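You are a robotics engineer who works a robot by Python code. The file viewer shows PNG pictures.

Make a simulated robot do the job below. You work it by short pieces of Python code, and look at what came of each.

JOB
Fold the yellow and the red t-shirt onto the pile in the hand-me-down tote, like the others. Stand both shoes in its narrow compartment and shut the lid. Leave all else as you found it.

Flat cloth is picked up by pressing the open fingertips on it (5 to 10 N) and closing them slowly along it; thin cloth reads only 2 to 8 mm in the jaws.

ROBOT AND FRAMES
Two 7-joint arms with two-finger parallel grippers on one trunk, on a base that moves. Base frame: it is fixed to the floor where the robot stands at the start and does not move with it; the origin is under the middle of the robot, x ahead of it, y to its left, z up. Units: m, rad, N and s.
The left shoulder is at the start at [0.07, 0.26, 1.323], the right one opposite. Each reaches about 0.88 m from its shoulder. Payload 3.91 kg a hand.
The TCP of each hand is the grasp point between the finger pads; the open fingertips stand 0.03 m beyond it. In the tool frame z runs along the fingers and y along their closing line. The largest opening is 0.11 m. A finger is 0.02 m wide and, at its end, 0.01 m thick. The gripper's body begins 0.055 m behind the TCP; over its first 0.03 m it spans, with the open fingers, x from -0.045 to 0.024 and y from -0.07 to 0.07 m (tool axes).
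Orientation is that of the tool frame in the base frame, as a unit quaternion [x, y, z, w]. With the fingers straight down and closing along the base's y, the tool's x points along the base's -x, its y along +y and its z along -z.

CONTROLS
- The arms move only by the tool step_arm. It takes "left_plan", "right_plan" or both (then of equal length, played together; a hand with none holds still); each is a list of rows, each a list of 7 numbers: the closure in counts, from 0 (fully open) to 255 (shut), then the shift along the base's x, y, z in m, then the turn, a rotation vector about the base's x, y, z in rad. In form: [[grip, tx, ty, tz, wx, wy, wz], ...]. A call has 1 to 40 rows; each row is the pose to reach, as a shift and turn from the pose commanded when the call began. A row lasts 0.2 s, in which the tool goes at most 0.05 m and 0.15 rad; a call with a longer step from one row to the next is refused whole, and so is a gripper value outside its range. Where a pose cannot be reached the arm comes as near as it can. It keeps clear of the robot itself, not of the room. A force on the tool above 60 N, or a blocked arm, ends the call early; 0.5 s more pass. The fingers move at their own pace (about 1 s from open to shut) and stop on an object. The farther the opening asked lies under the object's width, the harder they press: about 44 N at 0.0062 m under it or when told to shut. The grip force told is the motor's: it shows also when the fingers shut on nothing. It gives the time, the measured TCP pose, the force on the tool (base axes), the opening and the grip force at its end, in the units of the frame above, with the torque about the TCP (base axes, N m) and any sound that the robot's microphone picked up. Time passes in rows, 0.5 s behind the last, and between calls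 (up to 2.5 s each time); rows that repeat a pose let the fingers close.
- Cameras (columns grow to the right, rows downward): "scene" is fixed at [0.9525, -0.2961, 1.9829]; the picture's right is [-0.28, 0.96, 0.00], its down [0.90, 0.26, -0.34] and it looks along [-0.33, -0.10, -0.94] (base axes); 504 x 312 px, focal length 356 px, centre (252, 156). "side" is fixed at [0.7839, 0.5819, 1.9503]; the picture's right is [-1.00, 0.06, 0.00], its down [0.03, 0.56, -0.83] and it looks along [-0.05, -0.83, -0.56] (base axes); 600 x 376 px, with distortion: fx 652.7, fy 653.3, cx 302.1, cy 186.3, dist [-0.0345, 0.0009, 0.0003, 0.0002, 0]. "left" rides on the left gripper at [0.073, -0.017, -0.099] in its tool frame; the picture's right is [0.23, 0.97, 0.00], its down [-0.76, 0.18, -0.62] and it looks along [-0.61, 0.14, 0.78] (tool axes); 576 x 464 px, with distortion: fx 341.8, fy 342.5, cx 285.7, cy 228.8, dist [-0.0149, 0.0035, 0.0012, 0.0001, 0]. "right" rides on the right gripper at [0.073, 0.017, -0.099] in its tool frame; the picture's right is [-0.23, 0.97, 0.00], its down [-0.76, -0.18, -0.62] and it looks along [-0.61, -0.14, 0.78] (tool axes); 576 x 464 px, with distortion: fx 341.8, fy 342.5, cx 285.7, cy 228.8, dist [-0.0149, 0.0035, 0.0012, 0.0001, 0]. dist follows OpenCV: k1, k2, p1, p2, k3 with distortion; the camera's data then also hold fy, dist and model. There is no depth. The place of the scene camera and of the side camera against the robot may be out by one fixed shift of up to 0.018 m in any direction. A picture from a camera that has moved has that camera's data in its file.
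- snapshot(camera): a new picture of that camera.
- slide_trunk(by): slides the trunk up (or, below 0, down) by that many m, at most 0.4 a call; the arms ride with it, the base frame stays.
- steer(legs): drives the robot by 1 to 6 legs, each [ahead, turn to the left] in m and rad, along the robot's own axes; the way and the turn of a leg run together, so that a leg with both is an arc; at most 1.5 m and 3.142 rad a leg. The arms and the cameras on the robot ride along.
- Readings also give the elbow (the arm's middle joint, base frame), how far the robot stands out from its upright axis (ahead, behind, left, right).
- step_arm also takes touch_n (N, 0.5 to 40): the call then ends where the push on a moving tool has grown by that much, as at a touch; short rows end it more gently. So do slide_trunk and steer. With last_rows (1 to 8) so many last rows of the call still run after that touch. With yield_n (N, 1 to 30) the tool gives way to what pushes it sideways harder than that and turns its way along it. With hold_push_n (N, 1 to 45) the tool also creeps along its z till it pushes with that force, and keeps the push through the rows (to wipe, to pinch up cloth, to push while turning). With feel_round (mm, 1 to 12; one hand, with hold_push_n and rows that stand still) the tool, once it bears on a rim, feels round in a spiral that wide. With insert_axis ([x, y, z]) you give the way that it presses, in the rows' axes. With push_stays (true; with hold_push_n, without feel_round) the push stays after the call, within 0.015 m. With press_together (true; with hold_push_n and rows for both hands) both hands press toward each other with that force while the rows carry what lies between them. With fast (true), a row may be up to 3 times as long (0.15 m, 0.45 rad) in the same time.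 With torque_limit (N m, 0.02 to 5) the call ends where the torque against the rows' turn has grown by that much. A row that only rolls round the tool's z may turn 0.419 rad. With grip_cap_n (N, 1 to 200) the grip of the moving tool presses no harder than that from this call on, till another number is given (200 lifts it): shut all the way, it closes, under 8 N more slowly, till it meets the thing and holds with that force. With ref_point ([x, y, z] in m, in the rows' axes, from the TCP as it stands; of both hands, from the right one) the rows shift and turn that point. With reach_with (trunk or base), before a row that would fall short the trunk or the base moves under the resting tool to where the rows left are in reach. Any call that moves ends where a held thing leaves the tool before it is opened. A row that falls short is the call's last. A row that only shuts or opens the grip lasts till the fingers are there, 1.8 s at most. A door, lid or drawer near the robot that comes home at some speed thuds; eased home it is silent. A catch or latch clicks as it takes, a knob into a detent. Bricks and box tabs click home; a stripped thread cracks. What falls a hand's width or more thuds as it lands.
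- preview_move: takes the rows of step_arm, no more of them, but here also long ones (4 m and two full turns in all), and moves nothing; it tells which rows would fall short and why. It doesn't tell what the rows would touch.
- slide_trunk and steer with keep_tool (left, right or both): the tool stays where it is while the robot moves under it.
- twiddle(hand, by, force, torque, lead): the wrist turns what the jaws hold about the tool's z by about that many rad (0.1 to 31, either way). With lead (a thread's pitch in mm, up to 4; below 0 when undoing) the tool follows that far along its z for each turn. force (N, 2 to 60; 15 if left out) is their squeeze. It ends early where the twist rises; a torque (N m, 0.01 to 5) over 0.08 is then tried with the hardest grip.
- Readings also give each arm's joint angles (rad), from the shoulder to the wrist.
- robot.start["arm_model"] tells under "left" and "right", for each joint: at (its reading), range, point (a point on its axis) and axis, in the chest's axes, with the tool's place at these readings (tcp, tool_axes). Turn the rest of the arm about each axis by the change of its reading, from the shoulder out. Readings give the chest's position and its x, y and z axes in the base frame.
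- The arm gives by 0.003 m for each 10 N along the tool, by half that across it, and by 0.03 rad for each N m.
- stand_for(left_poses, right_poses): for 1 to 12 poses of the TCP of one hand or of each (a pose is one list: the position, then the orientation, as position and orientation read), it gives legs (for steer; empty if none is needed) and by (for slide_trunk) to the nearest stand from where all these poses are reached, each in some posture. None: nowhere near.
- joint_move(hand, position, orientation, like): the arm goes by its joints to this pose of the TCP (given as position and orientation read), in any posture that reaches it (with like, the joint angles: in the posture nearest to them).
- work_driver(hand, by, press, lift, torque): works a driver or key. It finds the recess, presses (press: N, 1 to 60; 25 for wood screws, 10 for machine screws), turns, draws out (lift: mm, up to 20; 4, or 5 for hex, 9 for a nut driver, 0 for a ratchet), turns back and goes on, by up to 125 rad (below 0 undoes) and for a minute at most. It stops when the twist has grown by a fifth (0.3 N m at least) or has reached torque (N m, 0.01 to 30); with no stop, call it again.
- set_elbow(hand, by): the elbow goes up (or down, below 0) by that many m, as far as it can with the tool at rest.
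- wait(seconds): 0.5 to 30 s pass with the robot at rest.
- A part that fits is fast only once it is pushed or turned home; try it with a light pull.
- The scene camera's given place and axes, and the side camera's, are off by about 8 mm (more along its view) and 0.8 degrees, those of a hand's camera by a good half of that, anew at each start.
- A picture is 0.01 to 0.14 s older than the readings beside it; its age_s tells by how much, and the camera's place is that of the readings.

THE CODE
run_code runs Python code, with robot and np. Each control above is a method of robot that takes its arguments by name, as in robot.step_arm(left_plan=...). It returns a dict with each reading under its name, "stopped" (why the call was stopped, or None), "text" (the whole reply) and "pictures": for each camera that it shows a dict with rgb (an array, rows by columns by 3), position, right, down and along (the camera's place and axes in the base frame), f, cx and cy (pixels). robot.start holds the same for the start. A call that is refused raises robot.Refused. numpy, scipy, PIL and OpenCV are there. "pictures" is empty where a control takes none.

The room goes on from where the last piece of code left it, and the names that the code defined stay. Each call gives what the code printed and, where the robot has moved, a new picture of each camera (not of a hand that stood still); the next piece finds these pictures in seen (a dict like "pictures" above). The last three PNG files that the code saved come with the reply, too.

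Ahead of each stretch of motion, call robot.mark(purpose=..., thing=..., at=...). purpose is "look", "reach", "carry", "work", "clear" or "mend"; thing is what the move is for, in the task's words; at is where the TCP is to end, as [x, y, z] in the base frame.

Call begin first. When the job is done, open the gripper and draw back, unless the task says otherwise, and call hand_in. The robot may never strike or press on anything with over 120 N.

Request:
begin()

```text
The code runs in /workdir/runs/start0.
time: 0.0
left_position: [0.4957, -0.0815, 1.24]
left_orientation: [0.0, 1.0, 0.001, 0.0]
left_wrist_force: [0.0, 0.0, 0.0]
left_ft_torque: [0.0, 0.0, 0.0]
left_finger_gap: 0.11
left_finger_force: 0.0
left_joint angles: [2.339, -0.29, -2.168, 1.382, -0.843, 0.864, -2.939]
left_elbow: [0.338, 0.128, 1.557]
right_position: [0.4193, -0.4744, 1.309]
right_orientation: [0.0, 1.0, 0.001, 0.0]
right_wrist_force: [0.0, 0.0, 0.0]
right_ft_torque: [0.0, 0.0, 0.0]
right_finger_gap: 0.11
right_finger_force: 0.0
right_joint angles: [-0.258, 2.379, 0.34, 1.861, -1.276, 0.726, 2.224]
right_elbow: [0.17, -0.514, 1.587]
trunk travel left (down, up): [-0.833, 0.107]
robot x, y, heading: [-0.0036, 0.0015, -0.003]
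stands out: [0.54, 0.28, 0.33, 0.6]
chest position: [0.0002, -0.0004, 1.3231]
chest axes: [[1.0, 0.0, -0.0001], [0.0, 1.0, 0.0003], [0.0001, -0.0003, 1.0]]
at 0 s; pictures: scene, right, left, side
```

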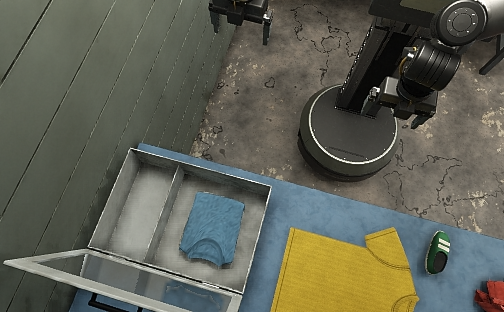

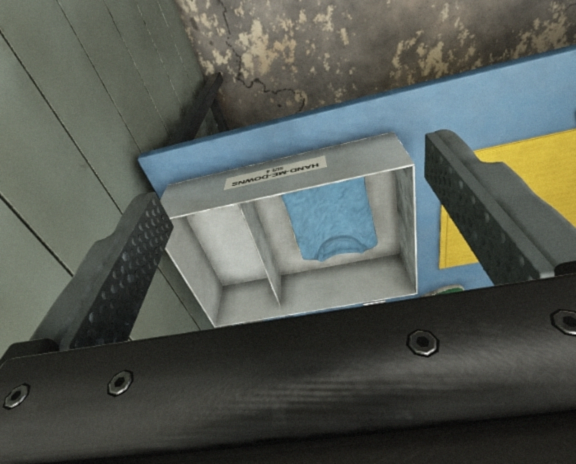

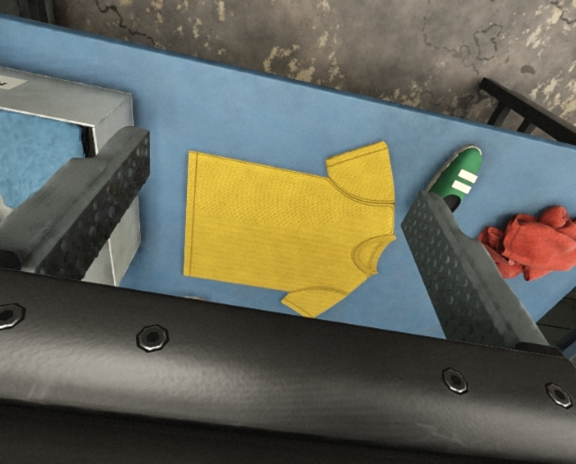

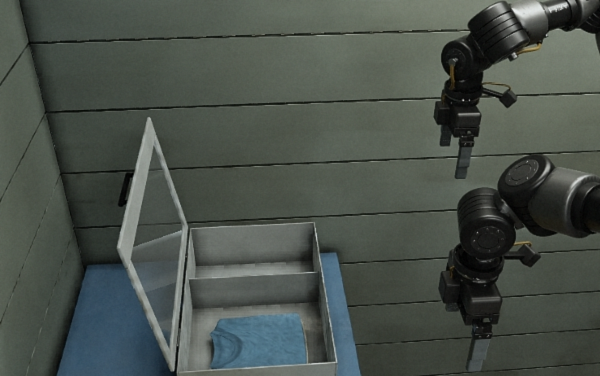

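```python
import numpy as np, cv2, os
from PIL import Image
print(os.getcwd())
S=robot.start
print([k for k in S.keys()])
for k,p in S['pictures'].items():
    print(k,{a:(b if a!='rgb' else b.shape) for a,b in p.items()})
print(S['arm_model'])
def save(p,name,scale=2,crop=None):
    im=p['rgb'] if isinstance(p,dict) else p
    if crop: im=im[crop[1]:crop[3],crop[0]:crop[2]]
    im=cv2.resize(np.ascontiguousarray(im),None,fx=scale,fy=scale,interpolation=cv2.INTER_CUBIC)
    Image.fromarray(im).save(name)
P0=S['pictures']
save(P0['scene'],'a.png',3)
save(P0['left'],'b.png',2.5)
save(P0['right'],'c.png',2.5)
```

```text
/workdir/runs/start0
['stopped', 'text', 'time', 'left_position', 'left_orientation', 'left_wrist_force', 'left_ft_torque', 'left_finger_gap', 'left_finger_force', 'left_joint angles', 'left_elbow', 'right_position', 'right_orientation', 'right_wrist_force', 'right_ft_torque', 'right_finger_gap', 'right_finger_force', 'right_joint angles', 'right_elbow', 'trunk travel left (down, up)', 'robot x, y, heading', 'stands out', 'chest position', 'chest axes', 'pictures', 'arm_model']
scene {'position': array([ 0.9525, -0.2961,  1.9829]), 'right': array([-0.2804,  0.9599,  0.    ]), 'down': array([ 0.9028,  0.2637, -0.3396]), 'along': array([-0.326 , -0.0952, -0.9406]), 'f': 355.5, 'cx': 252.0, 'cy': 156.0, 'age_s': 0.103, 'rgb': (312, 504, 3)}
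right {'position': array([ 0.346 , -0.4562,  1.4077]), 'right': array([2.263e-01, 9.740e-01, 5.000e-04]), 'down': array([ 0.7616, -0.1773,  0.6233]), 'along': array([ 0.6072, -0.1407, -0.782 ]), 'f': 341.8, 'cx': 285.7, 'cy': 228.8, 'fy': 342.5, 'dist': array([-0.0149,  0.0035,  0.0012,  0.0001,  0.    ]), 'model': 'radial', 'age_s': 0.088, 'rgb': (464, 576, 3)}
left {'position': array([ 0.4233, -0.099 ,  1.3385]), 'right': array([-0.2288,  0.9735,  0.0015]), 'down': array([0.7613, 0.1781, 0.6235]), 'along': array([ 0.6067,  0.1438, -0.7818]), 'f': 341.8, 'cx': 285.7, 'cy': 228.8, 'fy': 342.5, 'dist': array([-0.0149,  0.0035,  0.0012,  0.0001,  0.    ]), 'model': 'radial', 'age_s': 0.089, 'rgb': (464, 576, 3)}
side {'position': array([0.7839, 0.5819, 1.9503]), 'right': array([-0.9982,  0.0601,  0.    ]), 'down': array([ 0.0337,  0.5598, -0.828 ]), 'along': array([-0.0497, -0.8265, -0.5608]), 'f': 652.7, 'cx': 302.1, 'cy': 186.3, 'fy': 653.3, 'dist': array([-0.0345,  0.0009,  0.0003,  0.0002,  0.    ]), 'model': 'radial', 'age_s': 0.089, 'rgb': (376, 600, 3)}
{'left': {'at': [2.33822, -0.28938, -2.167, 1.38178, -0.84387, 0.86411, -2.93931], 'range': [[-1.15192, 2.96706], [-0.40143, 2.56563], [-2.56563, 2.56563], [0.03491, 2.51327], [-1.46608, 1.46608], [-2.00713, 2.00713], [-3.00197, 3.00197]], 'point': [[0.0698, 0.1881, 0.0], [0.0698, 0.2605, 0.0], [0.1481, 0.2281, 0.0756], [0.3376, 0.128, 0.2343], [0.4375, -0.0693, 0.1574], [0.4953, -0.0811, 0.1071], [0.4953, -0.081, 0.0521]], 'axis': [[0.0, -1.0, 0.0003], [-0.6944, 0.0002, 0.7196], [-0.6897, 0.2853, -0.6656], [0.6899, 0.5381, -0.4843], [-0.636, 0.1311, -0.7605], [0.2002, 0.9797, 0.0014], [-0.0003, -0.0014, 1.0]], 'slides': [False, False, False, False, False, False, False], 'tcp': [0.4954, -0.0808, -0.0829], 'tool_axes':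 [[-1.0, -0.0008, -0.0003], [-0.0008, 1.0, 0.0014], [0.0003, 0.0014, -1.0]]}, 'right': {'at': [-0.25901, 2.37819, 0.34051, 1.85982, -1.27618, 0.72676, 2.2239], 'range': [[-1.15192, 2.96706], [-0.40143, 2.56563], [-2.56563, 2.56563], [0.03491, 2.51327], [-1.46608, 1.46608], [-2.00713, 2.00713], [-3.00197, 3.00197]], 'point': [[0.0698, -0.1874, 0.0001], [0.0698, -0.2598, 0.0002], [0.0908, -0.3383, 0.0795], [0.1699, -0.5139, 0.2639], [0.3875, -0.4329, 0.2343], [0.4189, -0.4738, 0.1763], [0.4189, -0.4738, 0.1213]], 'axis': [[0.0, -1.0, 0.0003], [-0.9667, 0.0001, 0.256], [0.1849, -0.6913, 0.6985], [-0.156, 0.6812, 0.7153], [0.4538, -0.5938, 0.6644], [0.7943, 0.6076, 0.0006], [0.0004, 0.0004, -1.0]], 'slides': [False, False, False, False, False, False, False], 'tcp': [0.4189, -0.4737, -0.0137], 'tool_axes': [[-1.0, 0.0001, -0.0004], [0.0001, 1.0, 0.0004], [0.0004, 0.0004, -1.0]]}}
at 0 s; pictures: a.png, b.png, c.png
```

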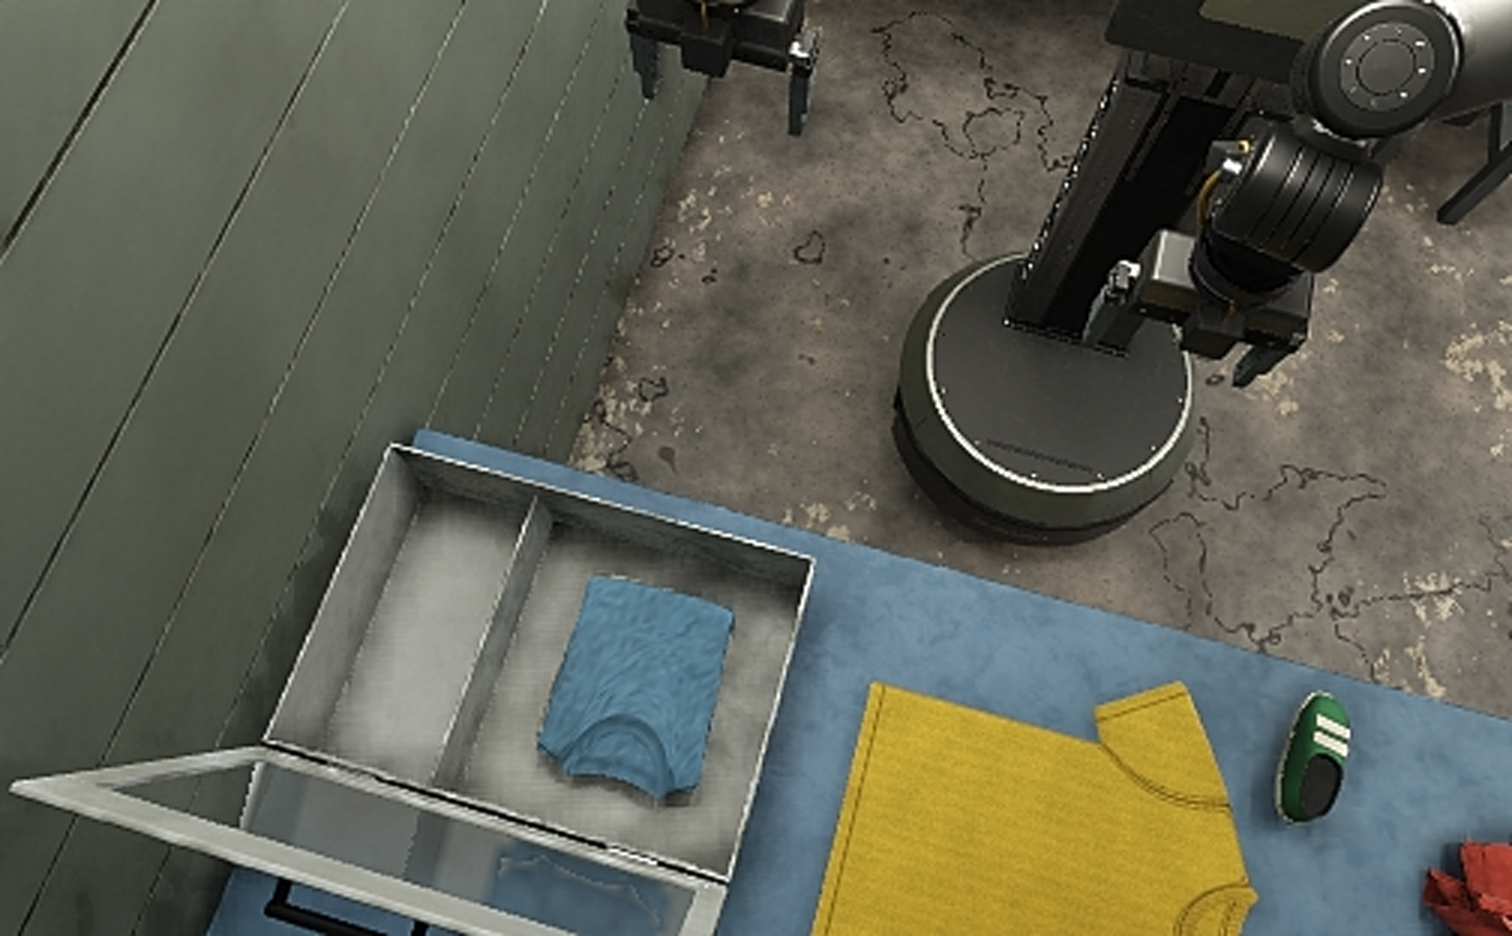

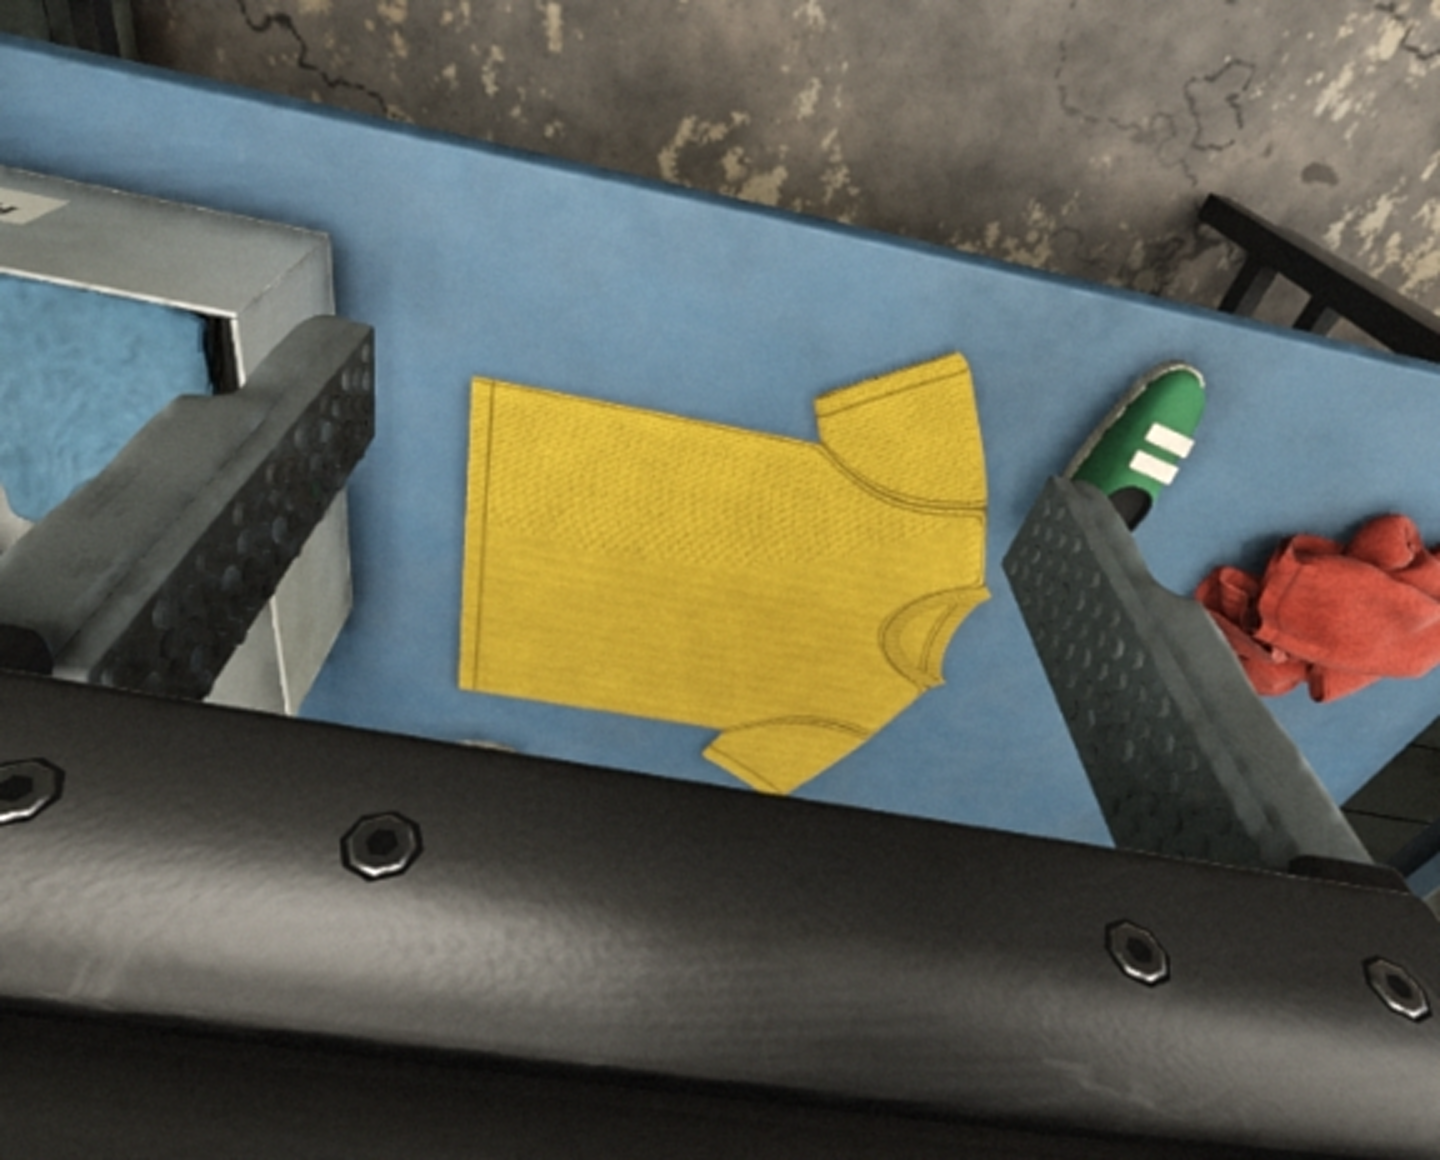

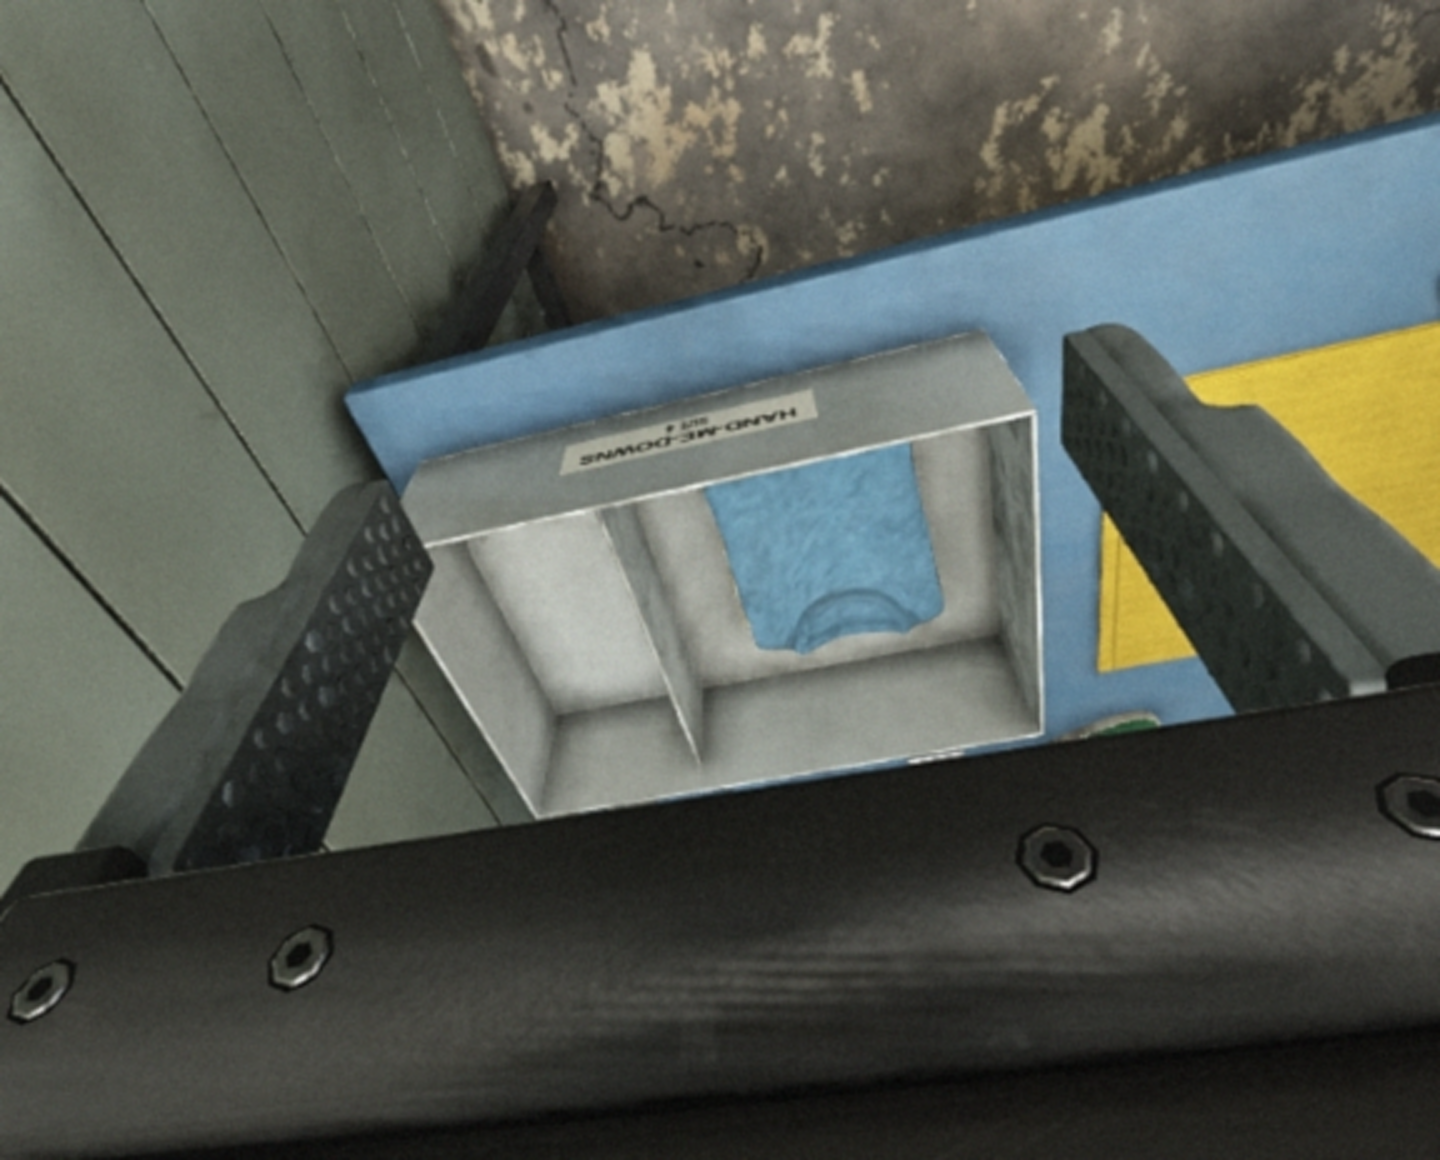

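```python
from scipy.spatial.transform import Rotation as R
def Kd(p):
    K=np.array([[p['f'],0,p['cx']],[0,p.get('fy',p['f']),p['cy']],[0,0,1.]])
    return K,np.array(p.get('dist',np.zeros(5)),float)
def ray(p,u,v):
    K,d=Kd(p)
    x,y=cv2.undistortPoints(np.array([[[u,v]]],float),K,d)[0,0]
    r=x*np.array(p['right'])+y*np.array(p['down'])+np.array(p['along'])
    return np.array(p['position']),r/np.linalg.norm(r)
def onz(p,u,v,z):
    o,r=ray(p,u,v); return o+r*(z-o[2])/r[2]
def proj(p,X):
    X=np.atleast_2d(X).astype(float)-p['position']
    c=np.stack([X@p['right'],X@p['down'],X@p['along']],1)
    K,d=Kd(p)
    x=c[:,0]/c[:,2];y=c[:,1]/c[:,2];r2=x*x+y*y
    rad=1+d[0]*r2+d[1]*r2**2+d[4]*r2**3
    xd=x*rad+2*d[2]*x*y+d[3]*(r2+2*x*x); yd=y*rad+d[2]*(r2+2*y*y)+2*d[3]*x*y
    uv=np.stack([K[0,0]*xd+K[0,2],K[1,1]*yd+K[1,2]],1)
    uv[c[:,2]<=0.01]=-1e4
    uv[r2>3]=-1e4
    return uv
def tri(obs):
    A=np.zeros((3,3));b=np.zeros(3);L=[]
    for p,u,v in obs:
        o,r=ray(p,u,v);M=np.eye(3)-np.outer(r,r);A+=M;b+=M@o;L.append((o,M))
    X=np.linalg.solve(A,b)
    return X.round(4),[round(float(np.linalg.norm(M@(X-o))),4) for o,M in L]
def sc(u,v,s): return ((u+.5)/s-.5,(v+.5)/s-.5)
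sn,lf,rt,sd=P0['scene'],P0['left'],P0['right'],P0['side']
print('hem near',tri([(sn,*sc(872,682,3)),(lf,*sc(472,377,2.5))]))
print('sleeve',tri([(sn,*sc(1183,681,3)),(lf,*sc(962,352,2.5))]))
print('sleeve2',tri([(sn,*sc(1095,707,3)),(lf,*sc(815,399,2.5))]))
print('collar',tri([(sn,*sc(1257,897,3)),(lf,*sc(991,595,2.5))]))
print('hem far',tri([(rt,*sc(1098,672,2.5)),(lf,*sc(459,688,2.5))]))
print('tote near left',tri([(sn,*sc(814,559,3)),(lf,*sc(236,316,2.5)),(rt,*sc(1034,411,2.5)),(sd,336,363)]))
print('tote near right',tri([(sn,*sc(391,445,3)),(sd,315,223)]))
print('tote far right',tri([(sn,*sc(265,741,3)),(rt,*sc(538,815,2.5)),(sd,190,228)]))
print('tote far left',tri([(sn,*sc(727,880,3)),(rt,*sc(1041,735,2.5)),(sd,177,372)]))
print('table corner',tri([(sn,*sc(418,429,3)),(rt,*sc(346,397,2.5)),(sd,337,253)]))
print('lid corner',tri([(sn,*sc(12,786,3)),(sd,149,118)]))
save(sd,'a.png',2.5)
```

```text
hem near (array([ 0.7389, -0.216 ,  0.7477]), [0.0058, 0.0058])
sleeve (array([0.6359, 0.1276, 0.7544]), [0.0082, 0.0082])
sleeve2 (array([0.6948, 0.0352, 0.7562]), [0.0077, 0.0077])
collar (array([0.8416, 0.24  , 0.7576]), [0.0112, 0.0112])
hem far (array([ 1.075 , -0.2029,  0.7562]), [0.002, 0.002])
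tote near left (array([ 0.6568, -0.3143,  0.8969]), [0.0061, 0.0062, 0.0042, 0.0048])
tote near right (array([ 0.6642, -0.7963,  0.8972]), [0.0027, 0.0027])
tote far right (array([ 0.9921, -0.7863,  0.9037]), [0.0059, 0.0028, 0.0039])
tote far left (array([ 0.9828, -0.3108,  0.9034]), [0.006, 0.005, 0.0016])
table corner (array([ 0.5976, -0.8349,  0.7574]), [0.0036, 0.0025, 0.0021])
lid corner (array([ 1.0574, -0.7956,  1.2247]), [0.0044, 0.0044])
at 0 s; pictures: a.png
```

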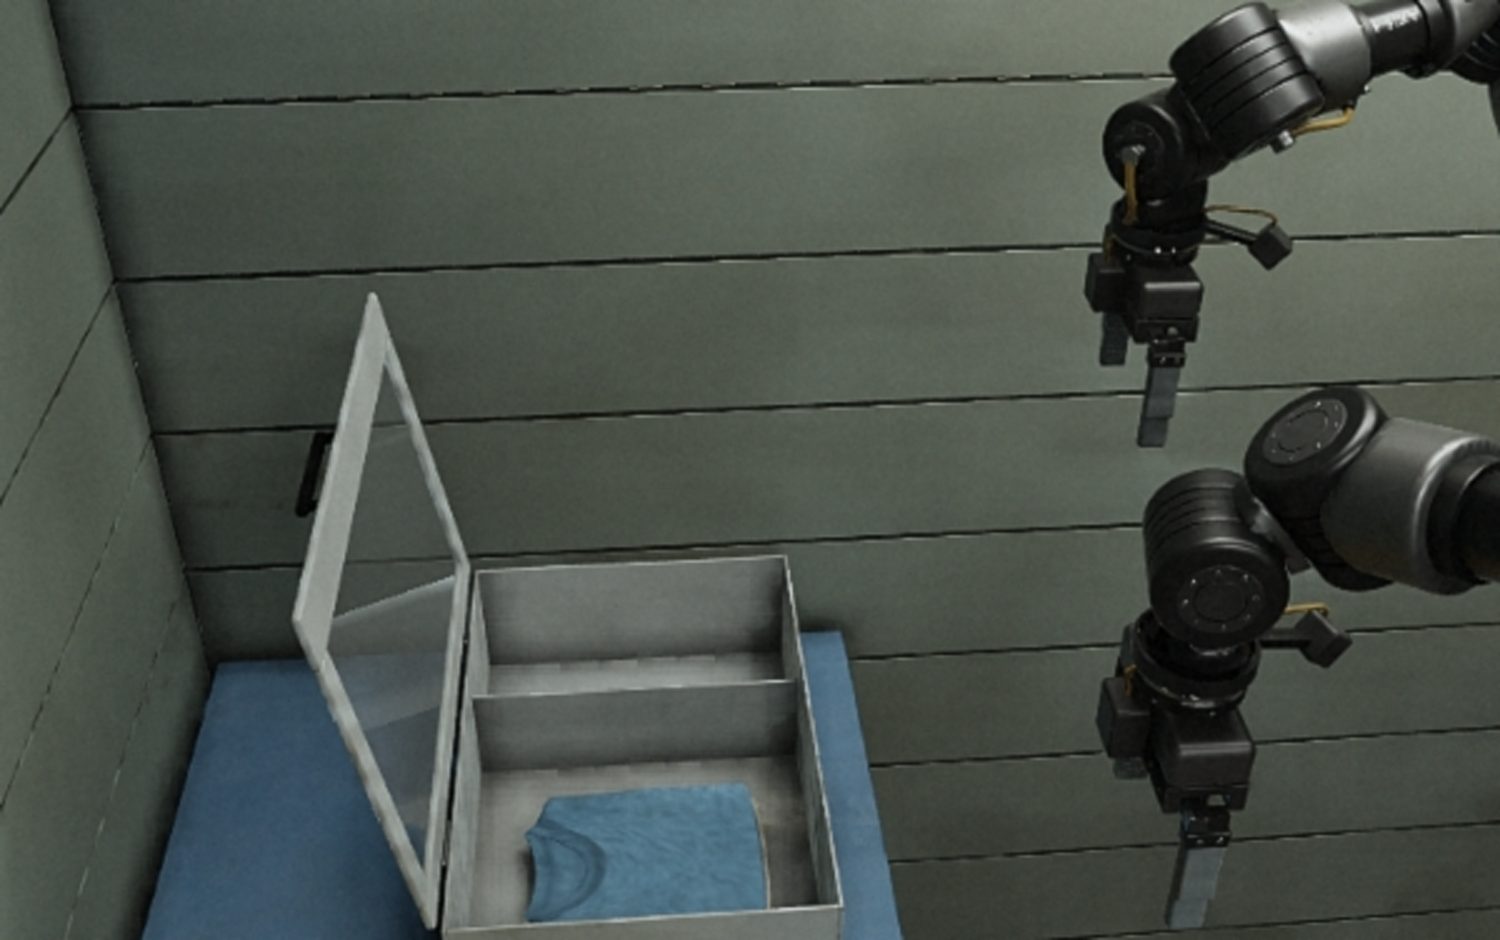

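```python
def ortho(p,z,xr=(0.5,1.4),yr=(-0.9,0.9),ppm=800,grid=0.1,name=None):
    # image: up = +x (away from robot), left = +y
    H=int((xr[1]-xr[0])*ppm);W=int((yr[1]-yr[0])*ppm)
    xs=xr[1]-(np.arange(H)+.5)/ppm; ys=yr[1]-(np.arange(W)+.5)/ppm
    X,Y=np.meshgrid(xs,ys,indexing='ij')
    uv=proj(p,np.stack([X.ravel(),Y.ravel(),np.full(X.size,z)],1)).astype(np.float32)
    im=cv2.remap(np.ascontiguousarray(p['rgb']),uv[:,0].reshape(H,W),uv[:,1].reshape(H,W),cv2.INTER_CUBIC)
    if grid:
        ov=im.copy()
        for x in np.arange(np.ceil(xr[0]/grid)*grid,xr[1]+1e-6,grid):
            r=int((xr[1]-x)*ppm);cv2.line(ov,(0,r),(W,r),(255,255,255),1)
        for y in np.arange(np.ceil(yr[0]/grid)*grid,yr[1]+1e-6,grid):
            c=int((yr[1]-y)*ppm);cv2.line(ov,(c,0),(c,H),(255,255,255),1)
        im=cv2.addWeighted(im,.7,ov,.3,0)
        for x in np.arange(np.ceil(xr[0]/grid)*grid,xr[1]+1e-6,grid):
            r=int((xr[1]-x)*ppm);cv2.putText(im,'%.2f'%x,(2,r-2),0,.45,(255,255,255),1)
        for y in np.arange(np.ceil(yr[0]/grid)*grid,yr[1]+1e-6,grid):
            c=int((yr[1]-y)*ppm);cv2.putText(im,'%.2f'%y,(c+2,12),0,.45,(255,255,255),1)
    if name: Image.fromarray(im).save(name)
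    return im
ortho(lf,0.755,name='a.png');ortho(sn,0.755,name='b.png');ortho(rt,0.755,name='c.png');
```

```text
at 0 s; pictures: a.png, b.png, c.png
```

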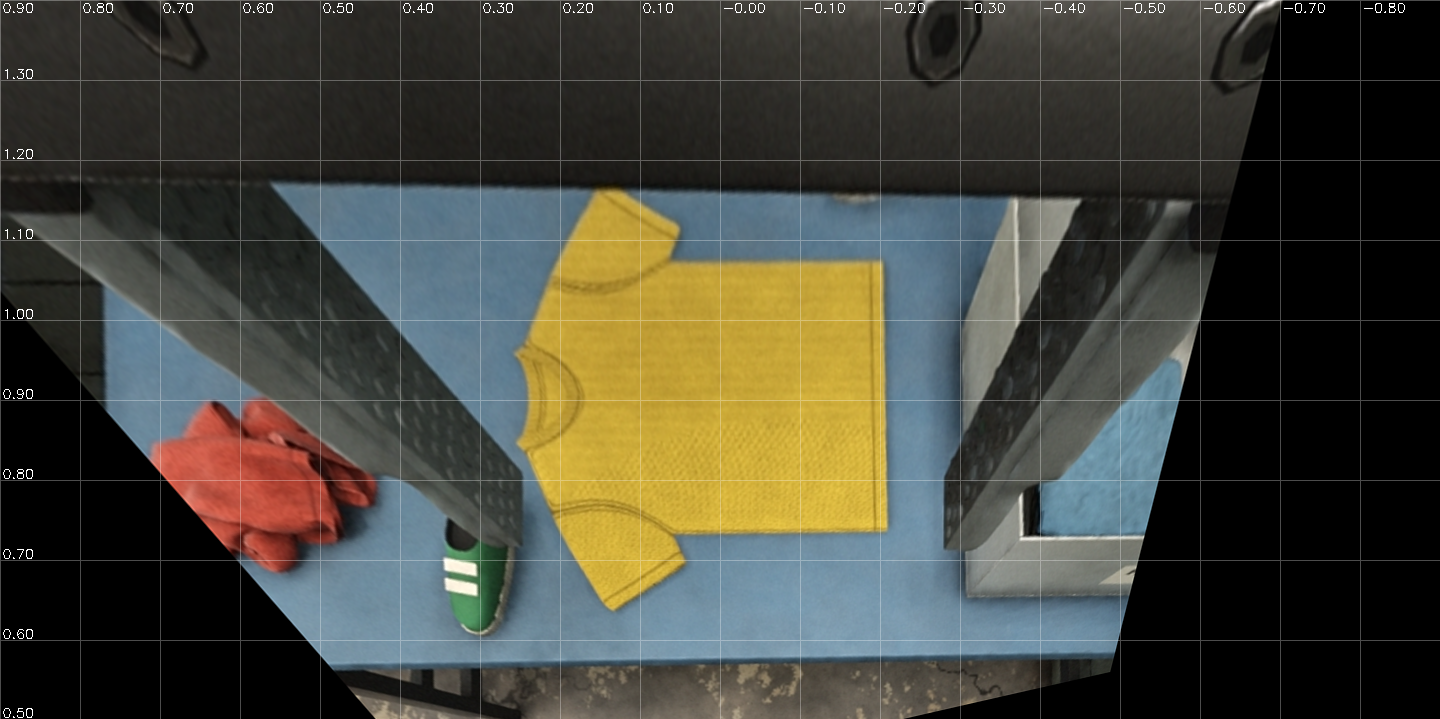

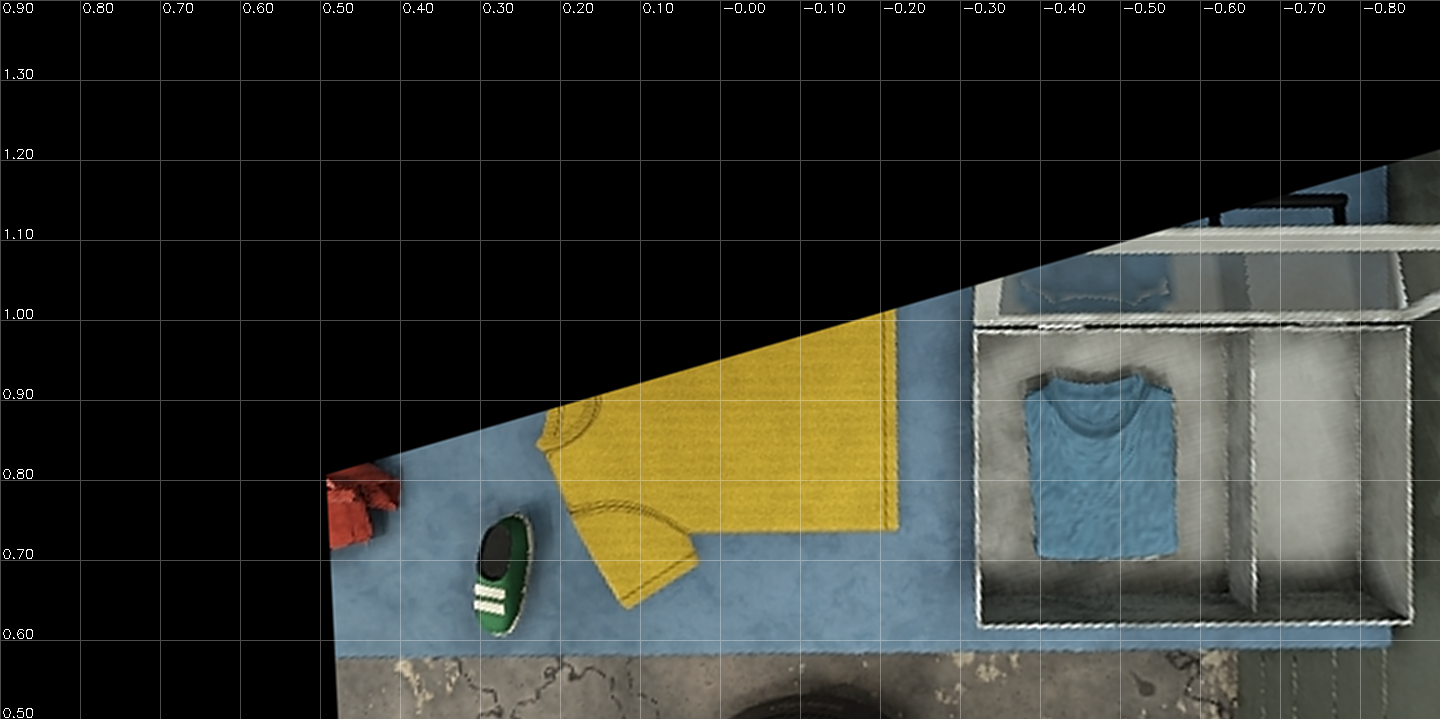

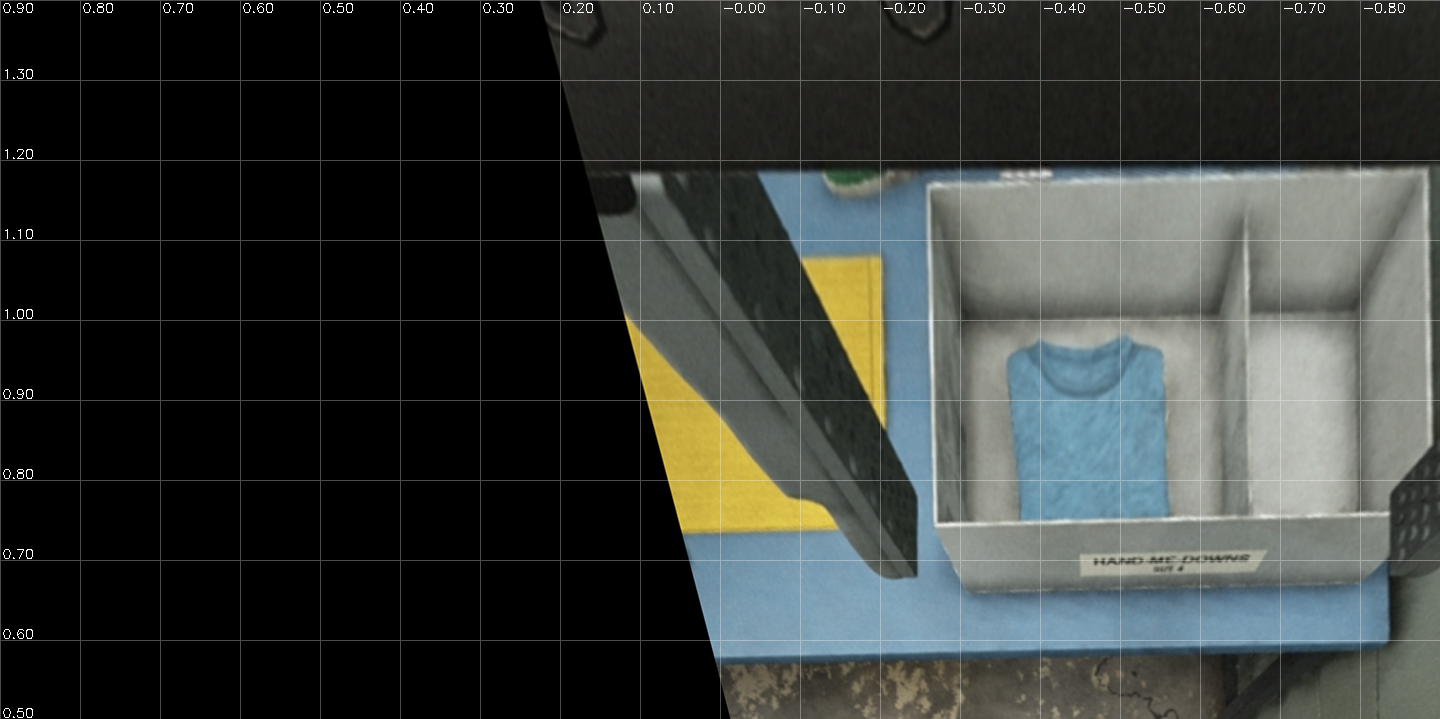

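```python
save(sn,'a.png',8,crop=(160,170,270,290))
save(rt,'b.png',8,crop=(270,160,410,280))
save(sd,'c.png',7,crop=(190,295,340,376))
print('leg L',onz(lf,*sc(1210,200,2.5),0),'leg R',onz(rt,*sc(545,185,2.5),0))
for z in (0.2,0.25,0.3,0.35):
    print(z,[onz(sn,*sc(u,v,3),z).round(3)[:2] for u,v in [(1005,322),(1130,352),(928,350),(1192,400),(1060,490)]])
print('wall',onz(sn,*sc(575,450,3),0),onz(sn,*sc(710,80,3),0))
print('table far',onz(sd,*sc(218,662,2.5),0.755))
```

```text
leg L [0.59912302 0.70531579 0.        ] leg R [ 0.63029382 -0.79256407  0.        ]
0.2 [array([-0.076, -0.113]), array([-0.08 ,  0.122]), array([ 0.021, -0.238]), array([-0.016,  0.246]), array([0.222, 0.048])]
0.25 [array([-0.047, -0.118]), array([-0.051,  0.11 ]), array([ 0.047, -0.24 ]), array([0.012, 0.231]), array([0.243, 0.038])]
0.3 [array([-0.018, -0.124]), array([-0.022,  0.098]), array([ 0.073, -0.242]), array([0.039, 0.215]), array([0.263, 0.028])]
0.35 [array([ 0.01 , -0.129]), array([0.007, 0.086]), array([ 0.099, -0.243]), array([0.066, 0.2  ]), array([0.284, 0.019])]
wall [ 3.28205437e-01 -8.55624376e-01  2.22044605e-16] [-0.6084443  -0.86345159  0.        ]
table far [ 1.29966342 -0.82847631  0.755     ]
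at 0 s; pictures: a.png, b.png, c.png
```

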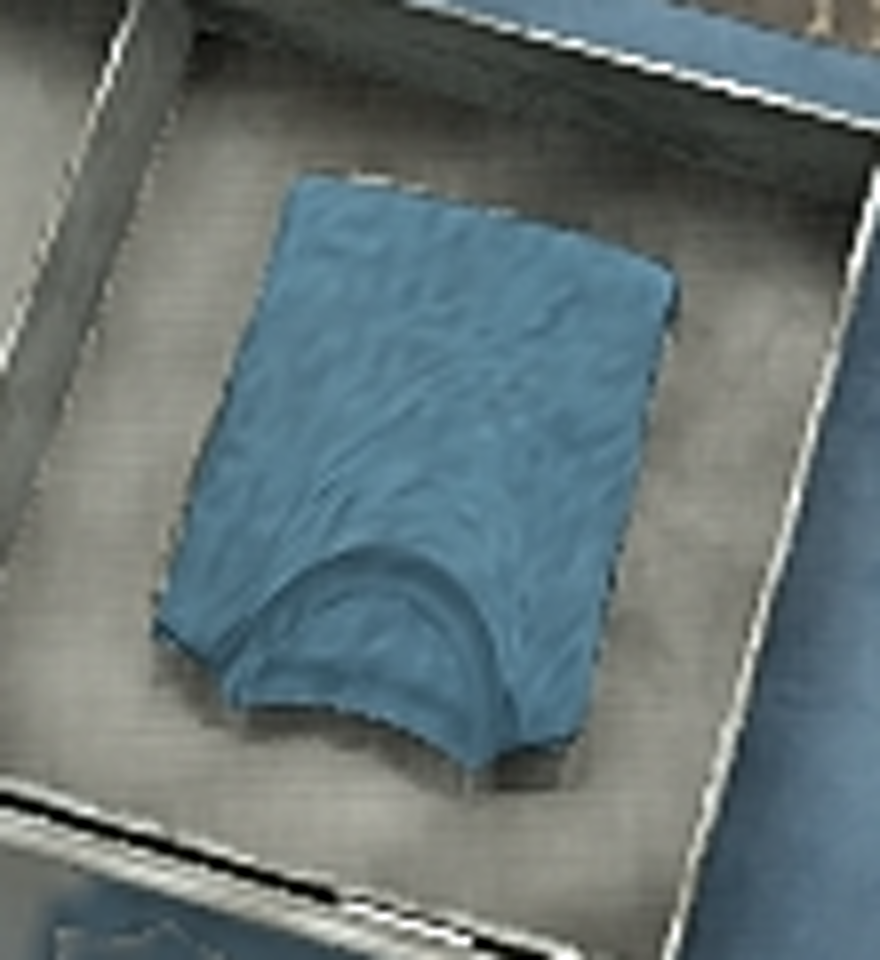

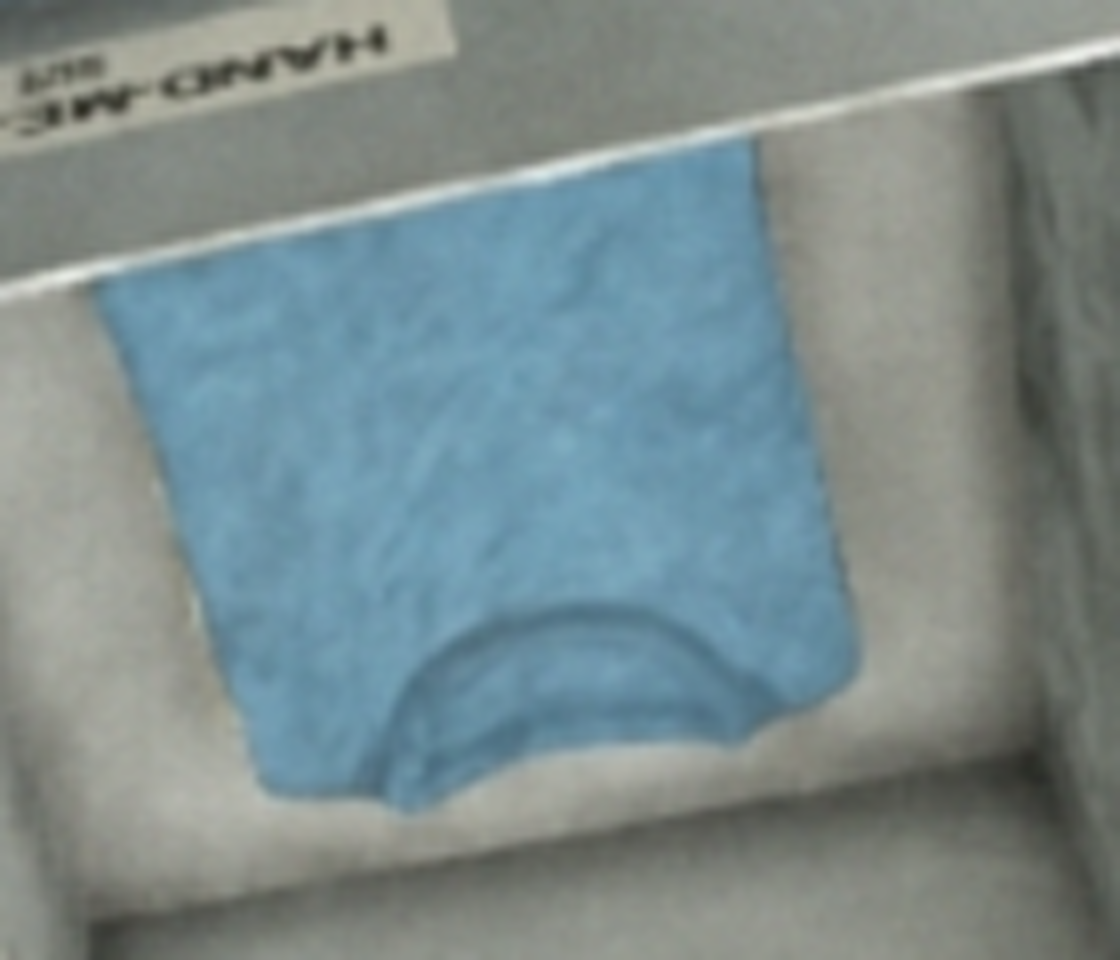

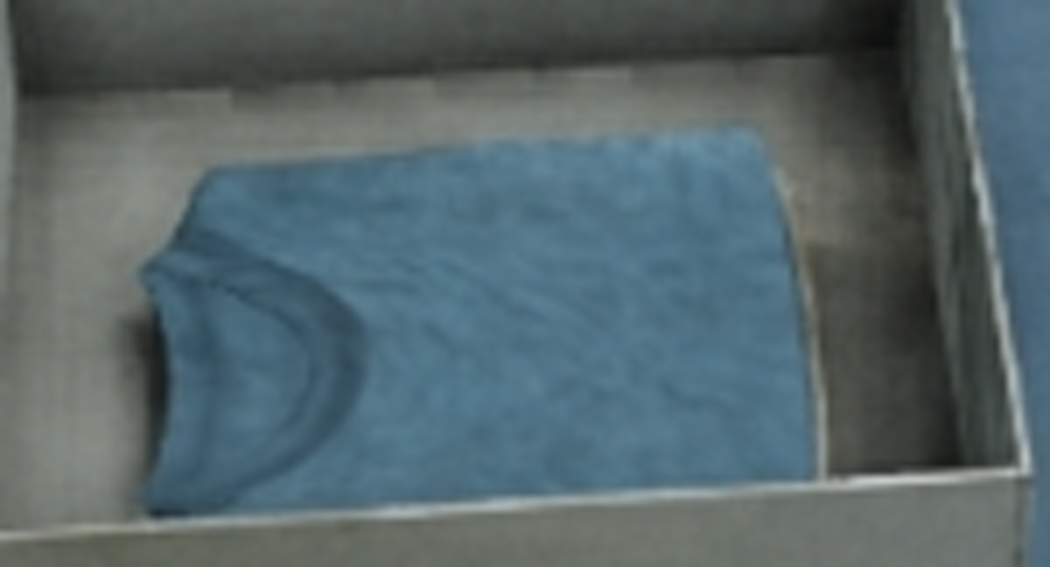

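```python
def cr(u,v,s,c): return (c[0]+(u+.5)/s-.5,c[1]+(v+.5)/s-.5)
A=(160,170);B=(270,160);C=(190,295)
print('collar R',tri([(sn,*cr(228,703,8,A)),(rt,*cr(405,810,8,B)),(sd,*cr(140,272,7,C))]))
print('collar L',tri([(sn,*cr(478,770,8,A)),(rt,*cr(740,745,8,B)),(sd,*cr(142,505,7,C))]))
print('sh R',tri([(sn,*cr(155,630,8,A)),(rt,*cr(262,792,8,B)),(sd,*cr(208,172,7,C))]))
print('sh L',tri([(sn,*cr(580,742,8,A)),(rt,*cr(858,678,8,B))]))
print('neck',tri([(sn,*cr(375,545,8,A)),(rt,*cr(590,602,8,B)),(sd,*cr(368,355,7,C))]))
print('near R',tri([(sn,*cr(295,178,8,A)),(sd,*cr(755,127,7,C))]))
print('near L',onz(sn,*cr(680,272,8,A),0.82))
print('divider near',tri([(sn,*sc(537,497,3)),(sd,*sc(797,680,2.5))]),'far',tri([(sn,*sc(432,787,3)),(sd,*sc(472,697,2.5)),(rt,*sc(700,762,2.5))]))
AM=S['arm_model']
def fk(h,q,full=False):
    m=AM[h];T=np.eye(4);pts=[];axs=[]
    for i in range(7):
        a=np.array(m['axis'][i]);a=a/np.linalg.norm(a);p=np.array(m['point'][i])
        pts.append(T[:3,:3]@p+T[:3,3]);axs.append(T[:3,:3]@a)
        Ri=R.from_rotvec(a*(q[i]-m['at'][i])).as_matrix()
        Ti=np.eye(4);Ti[:3,:3]=Ri;Ti[:3,3]=p-Ri@p
        T=T@Ti
    tcp=T[:3,:3]@np.array(m['tcp'])+T[:3,3]
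    Rt=T[:3,:3]@np.array(m['tool_axes']).T
    return (tcp,Rt,np.array(pts),np.array(axs)) if full else (tcp,Rt)
for h in ('left','right'):
    t,Rt,pts,axs=fk(h,AM[h]['at'],True)
    print(h,np.linalg.norm(np.diff(pts,axis=0),axis=1).round(3),np.linalg.norm(pts[3]-pts[1]),np.linalg.norm(pts[5]-pts[3]),np.linalg.norm(pts[5]-t))
    for q4 in (0.035,0.3,0.6,1.0,1.5,2,2.5):
        q=list(AM[h]['at']);q[3]=q4
        t,Rt,pts,axs=fk(h,q,True);print(q4,np.linalg.norm(pts[5]-pts[1]).round(3),end='; ')
    print()
```

```text
collar R (array([ 0.9348, -0.51  ,  0.8003]), [0.0062, 0.0043, 0.003])
collar L (array([ 0.9294, -0.4069,  0.8022]), [0.0045, 0.0038, 0.0017])
sh R (array([ 0.9146, -0.5495,  0.8041]), [0.0033, 0.0031, 0.0014])
sh L (array([ 0.9062, -0.3714,  0.8074]), [0.0039, 0.0039])
neck (array([ 0.8574, -0.4577,  0.8134]), [0.0192, 0.0175, 0.0028])
near R (array([ 0.7242, -0.5596,  0.8056]), [0.0026, 0.0026])
near L [ 0.7173954  -0.39045164  0.82      ]
divider near (array([ 0.6686, -0.6305,  0.8722]), [0.002, 0.002]) far (array([ 0.9859, -0.6219,  0.8741]), [0.0042, 0.003, 0.0025])
left [0.072 0.114 0.267 0.234 0.078 0.055] 0.3796966947446343 0.29115621236717587 0.1900002631577125
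0.035 0.666; 0.3 0.667; 0.6 0.654; 1.0 0.615; 1.5 0.534; 2 0.422; 2.5 0.288; 
right [0.072 0.114 0.267 0.234 0.078 0.055] 0.3796373401023667 0.2669883330784325 0.19000002631578766
0.035 0.638; 0.3 0.64; 0.6 0.628; 1.0 0.593; 1.5 0.518; 2 0.414; 2.5 0.293;
at 0 s; pictures: none, as the robot has not moved
```

```python
ZT=0.755
R0=R.from_quat([0,1,0,0])
def ori(yaw,tx=0,ty=0):
    # yaw about z (deg), then lean about base x, y (deg)
    return R.from_rotvec(np.radians([tx,ty,0]))*R.from_euler('z',yaw,degrees=True)*R0
st=dict(S); GR={'left':0,'right':0}
def upd(r):
    for k,v in r.items():
        if k!='pictures': st[k]=v
    return r
def pose(h): return np.array(st[h+'_position'],float),R.from_quat(st[h+'_orientation'])
def g_of(gap): return int(round(255*(1-gap/0.11)))
def row(h,p,r,g,base=None):
    p0,r0=base or pose(h)
    return [int(round(g))]+[float(v) for v in (np.array(p)-p0)]+[float(v) for v in (r*r0.inv()).as_rotvec()]
def show(r=None):
    r=r or st
    if r.get('stopped'): print('STOPPED',r['stopped'])
    for h in ('left','right'):
        p,q=pose(h)
        print(h,p.round(4),'z',q.apply([0,0,1]).round(2),'x',q.apply([1,0,0]).round(2),'F',st[h+'_wrist_force'],'gap',st[h+'_finger_gap'],'gf',st[h+'_finger_force'],'q',st[h+'_joint angles'],'elb',st[h+'_elbow'])
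    print('base',st['robot x, y, heading'],'chest',st['chest position'],'t',st['time'])
def prev_at(base,L=None,Rr=None):
    # preview world poses as if the robot stood at base=(x,y,heading deg[,dz])
    bx,by,bh=base[:3];dz=base[3] if len(base)>3 else 0
    cx,cy,ch=st['robot x, y, heading']
    Rm=R.from_euler('z',ch-np.radians(bh))
    kw={}
    for h,W in (('left',L),('right',Rr)):
        if W: kw[h+'_plan']=[row(h,Rm.apply(np.array(p)-[bx,by,dz])+[cx,cy,0],Rm*r,GR[h]) for p,r in W]
    try:
        r=robot.preview_move(**kw);return r
    except robot.Refused as e: return {'text':'REFUSED '+str(e)}
L=[((0.815,0.205,1.05),ori(-90)),((0.815,0.205,0.787),ori(-90)),((0.95,0.205,1.0),ori(-90)),((0.8,0.205,1.16),ori(-90)),((0.97,0.205,0.97),ori(-90)),((0.79,0.205,0.79),ori(-90,0,-35))]
Rr=[((p[0],-0.19,p[2]),r*R.from_euler('z',np.pi)) for p,r in L]
r=prev_at((0.35,-0.15,0),L,Rr);print(r.keys());print(r['text'])
```

```text
dict_keys(['stopped', 'text', 'left hand would fall short', 'right hand would fall short', 'pictures'])
left hand would fall short: row 1, 2, 3, 4, 5, 6 (row 1: joint 3, 7 at its end (1 is at the shoulder); short by 0.38 m and 1.257 rad; another posture of the arm reaches the last pose; with reach_with the robot looks for a place from which the rows are in reach)
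right hand would fall short: row 1, 2, 3, 4, 5, 6 (row 1: joint 1, 2 at its end (1 is at the shoulder); short by 0.204 m and 0.628 rad; another posture of the arm reaches the last pose; with reach_with the robot looks for a place from which the rows are in reach)
at 0 s; pictures: scene, side
```

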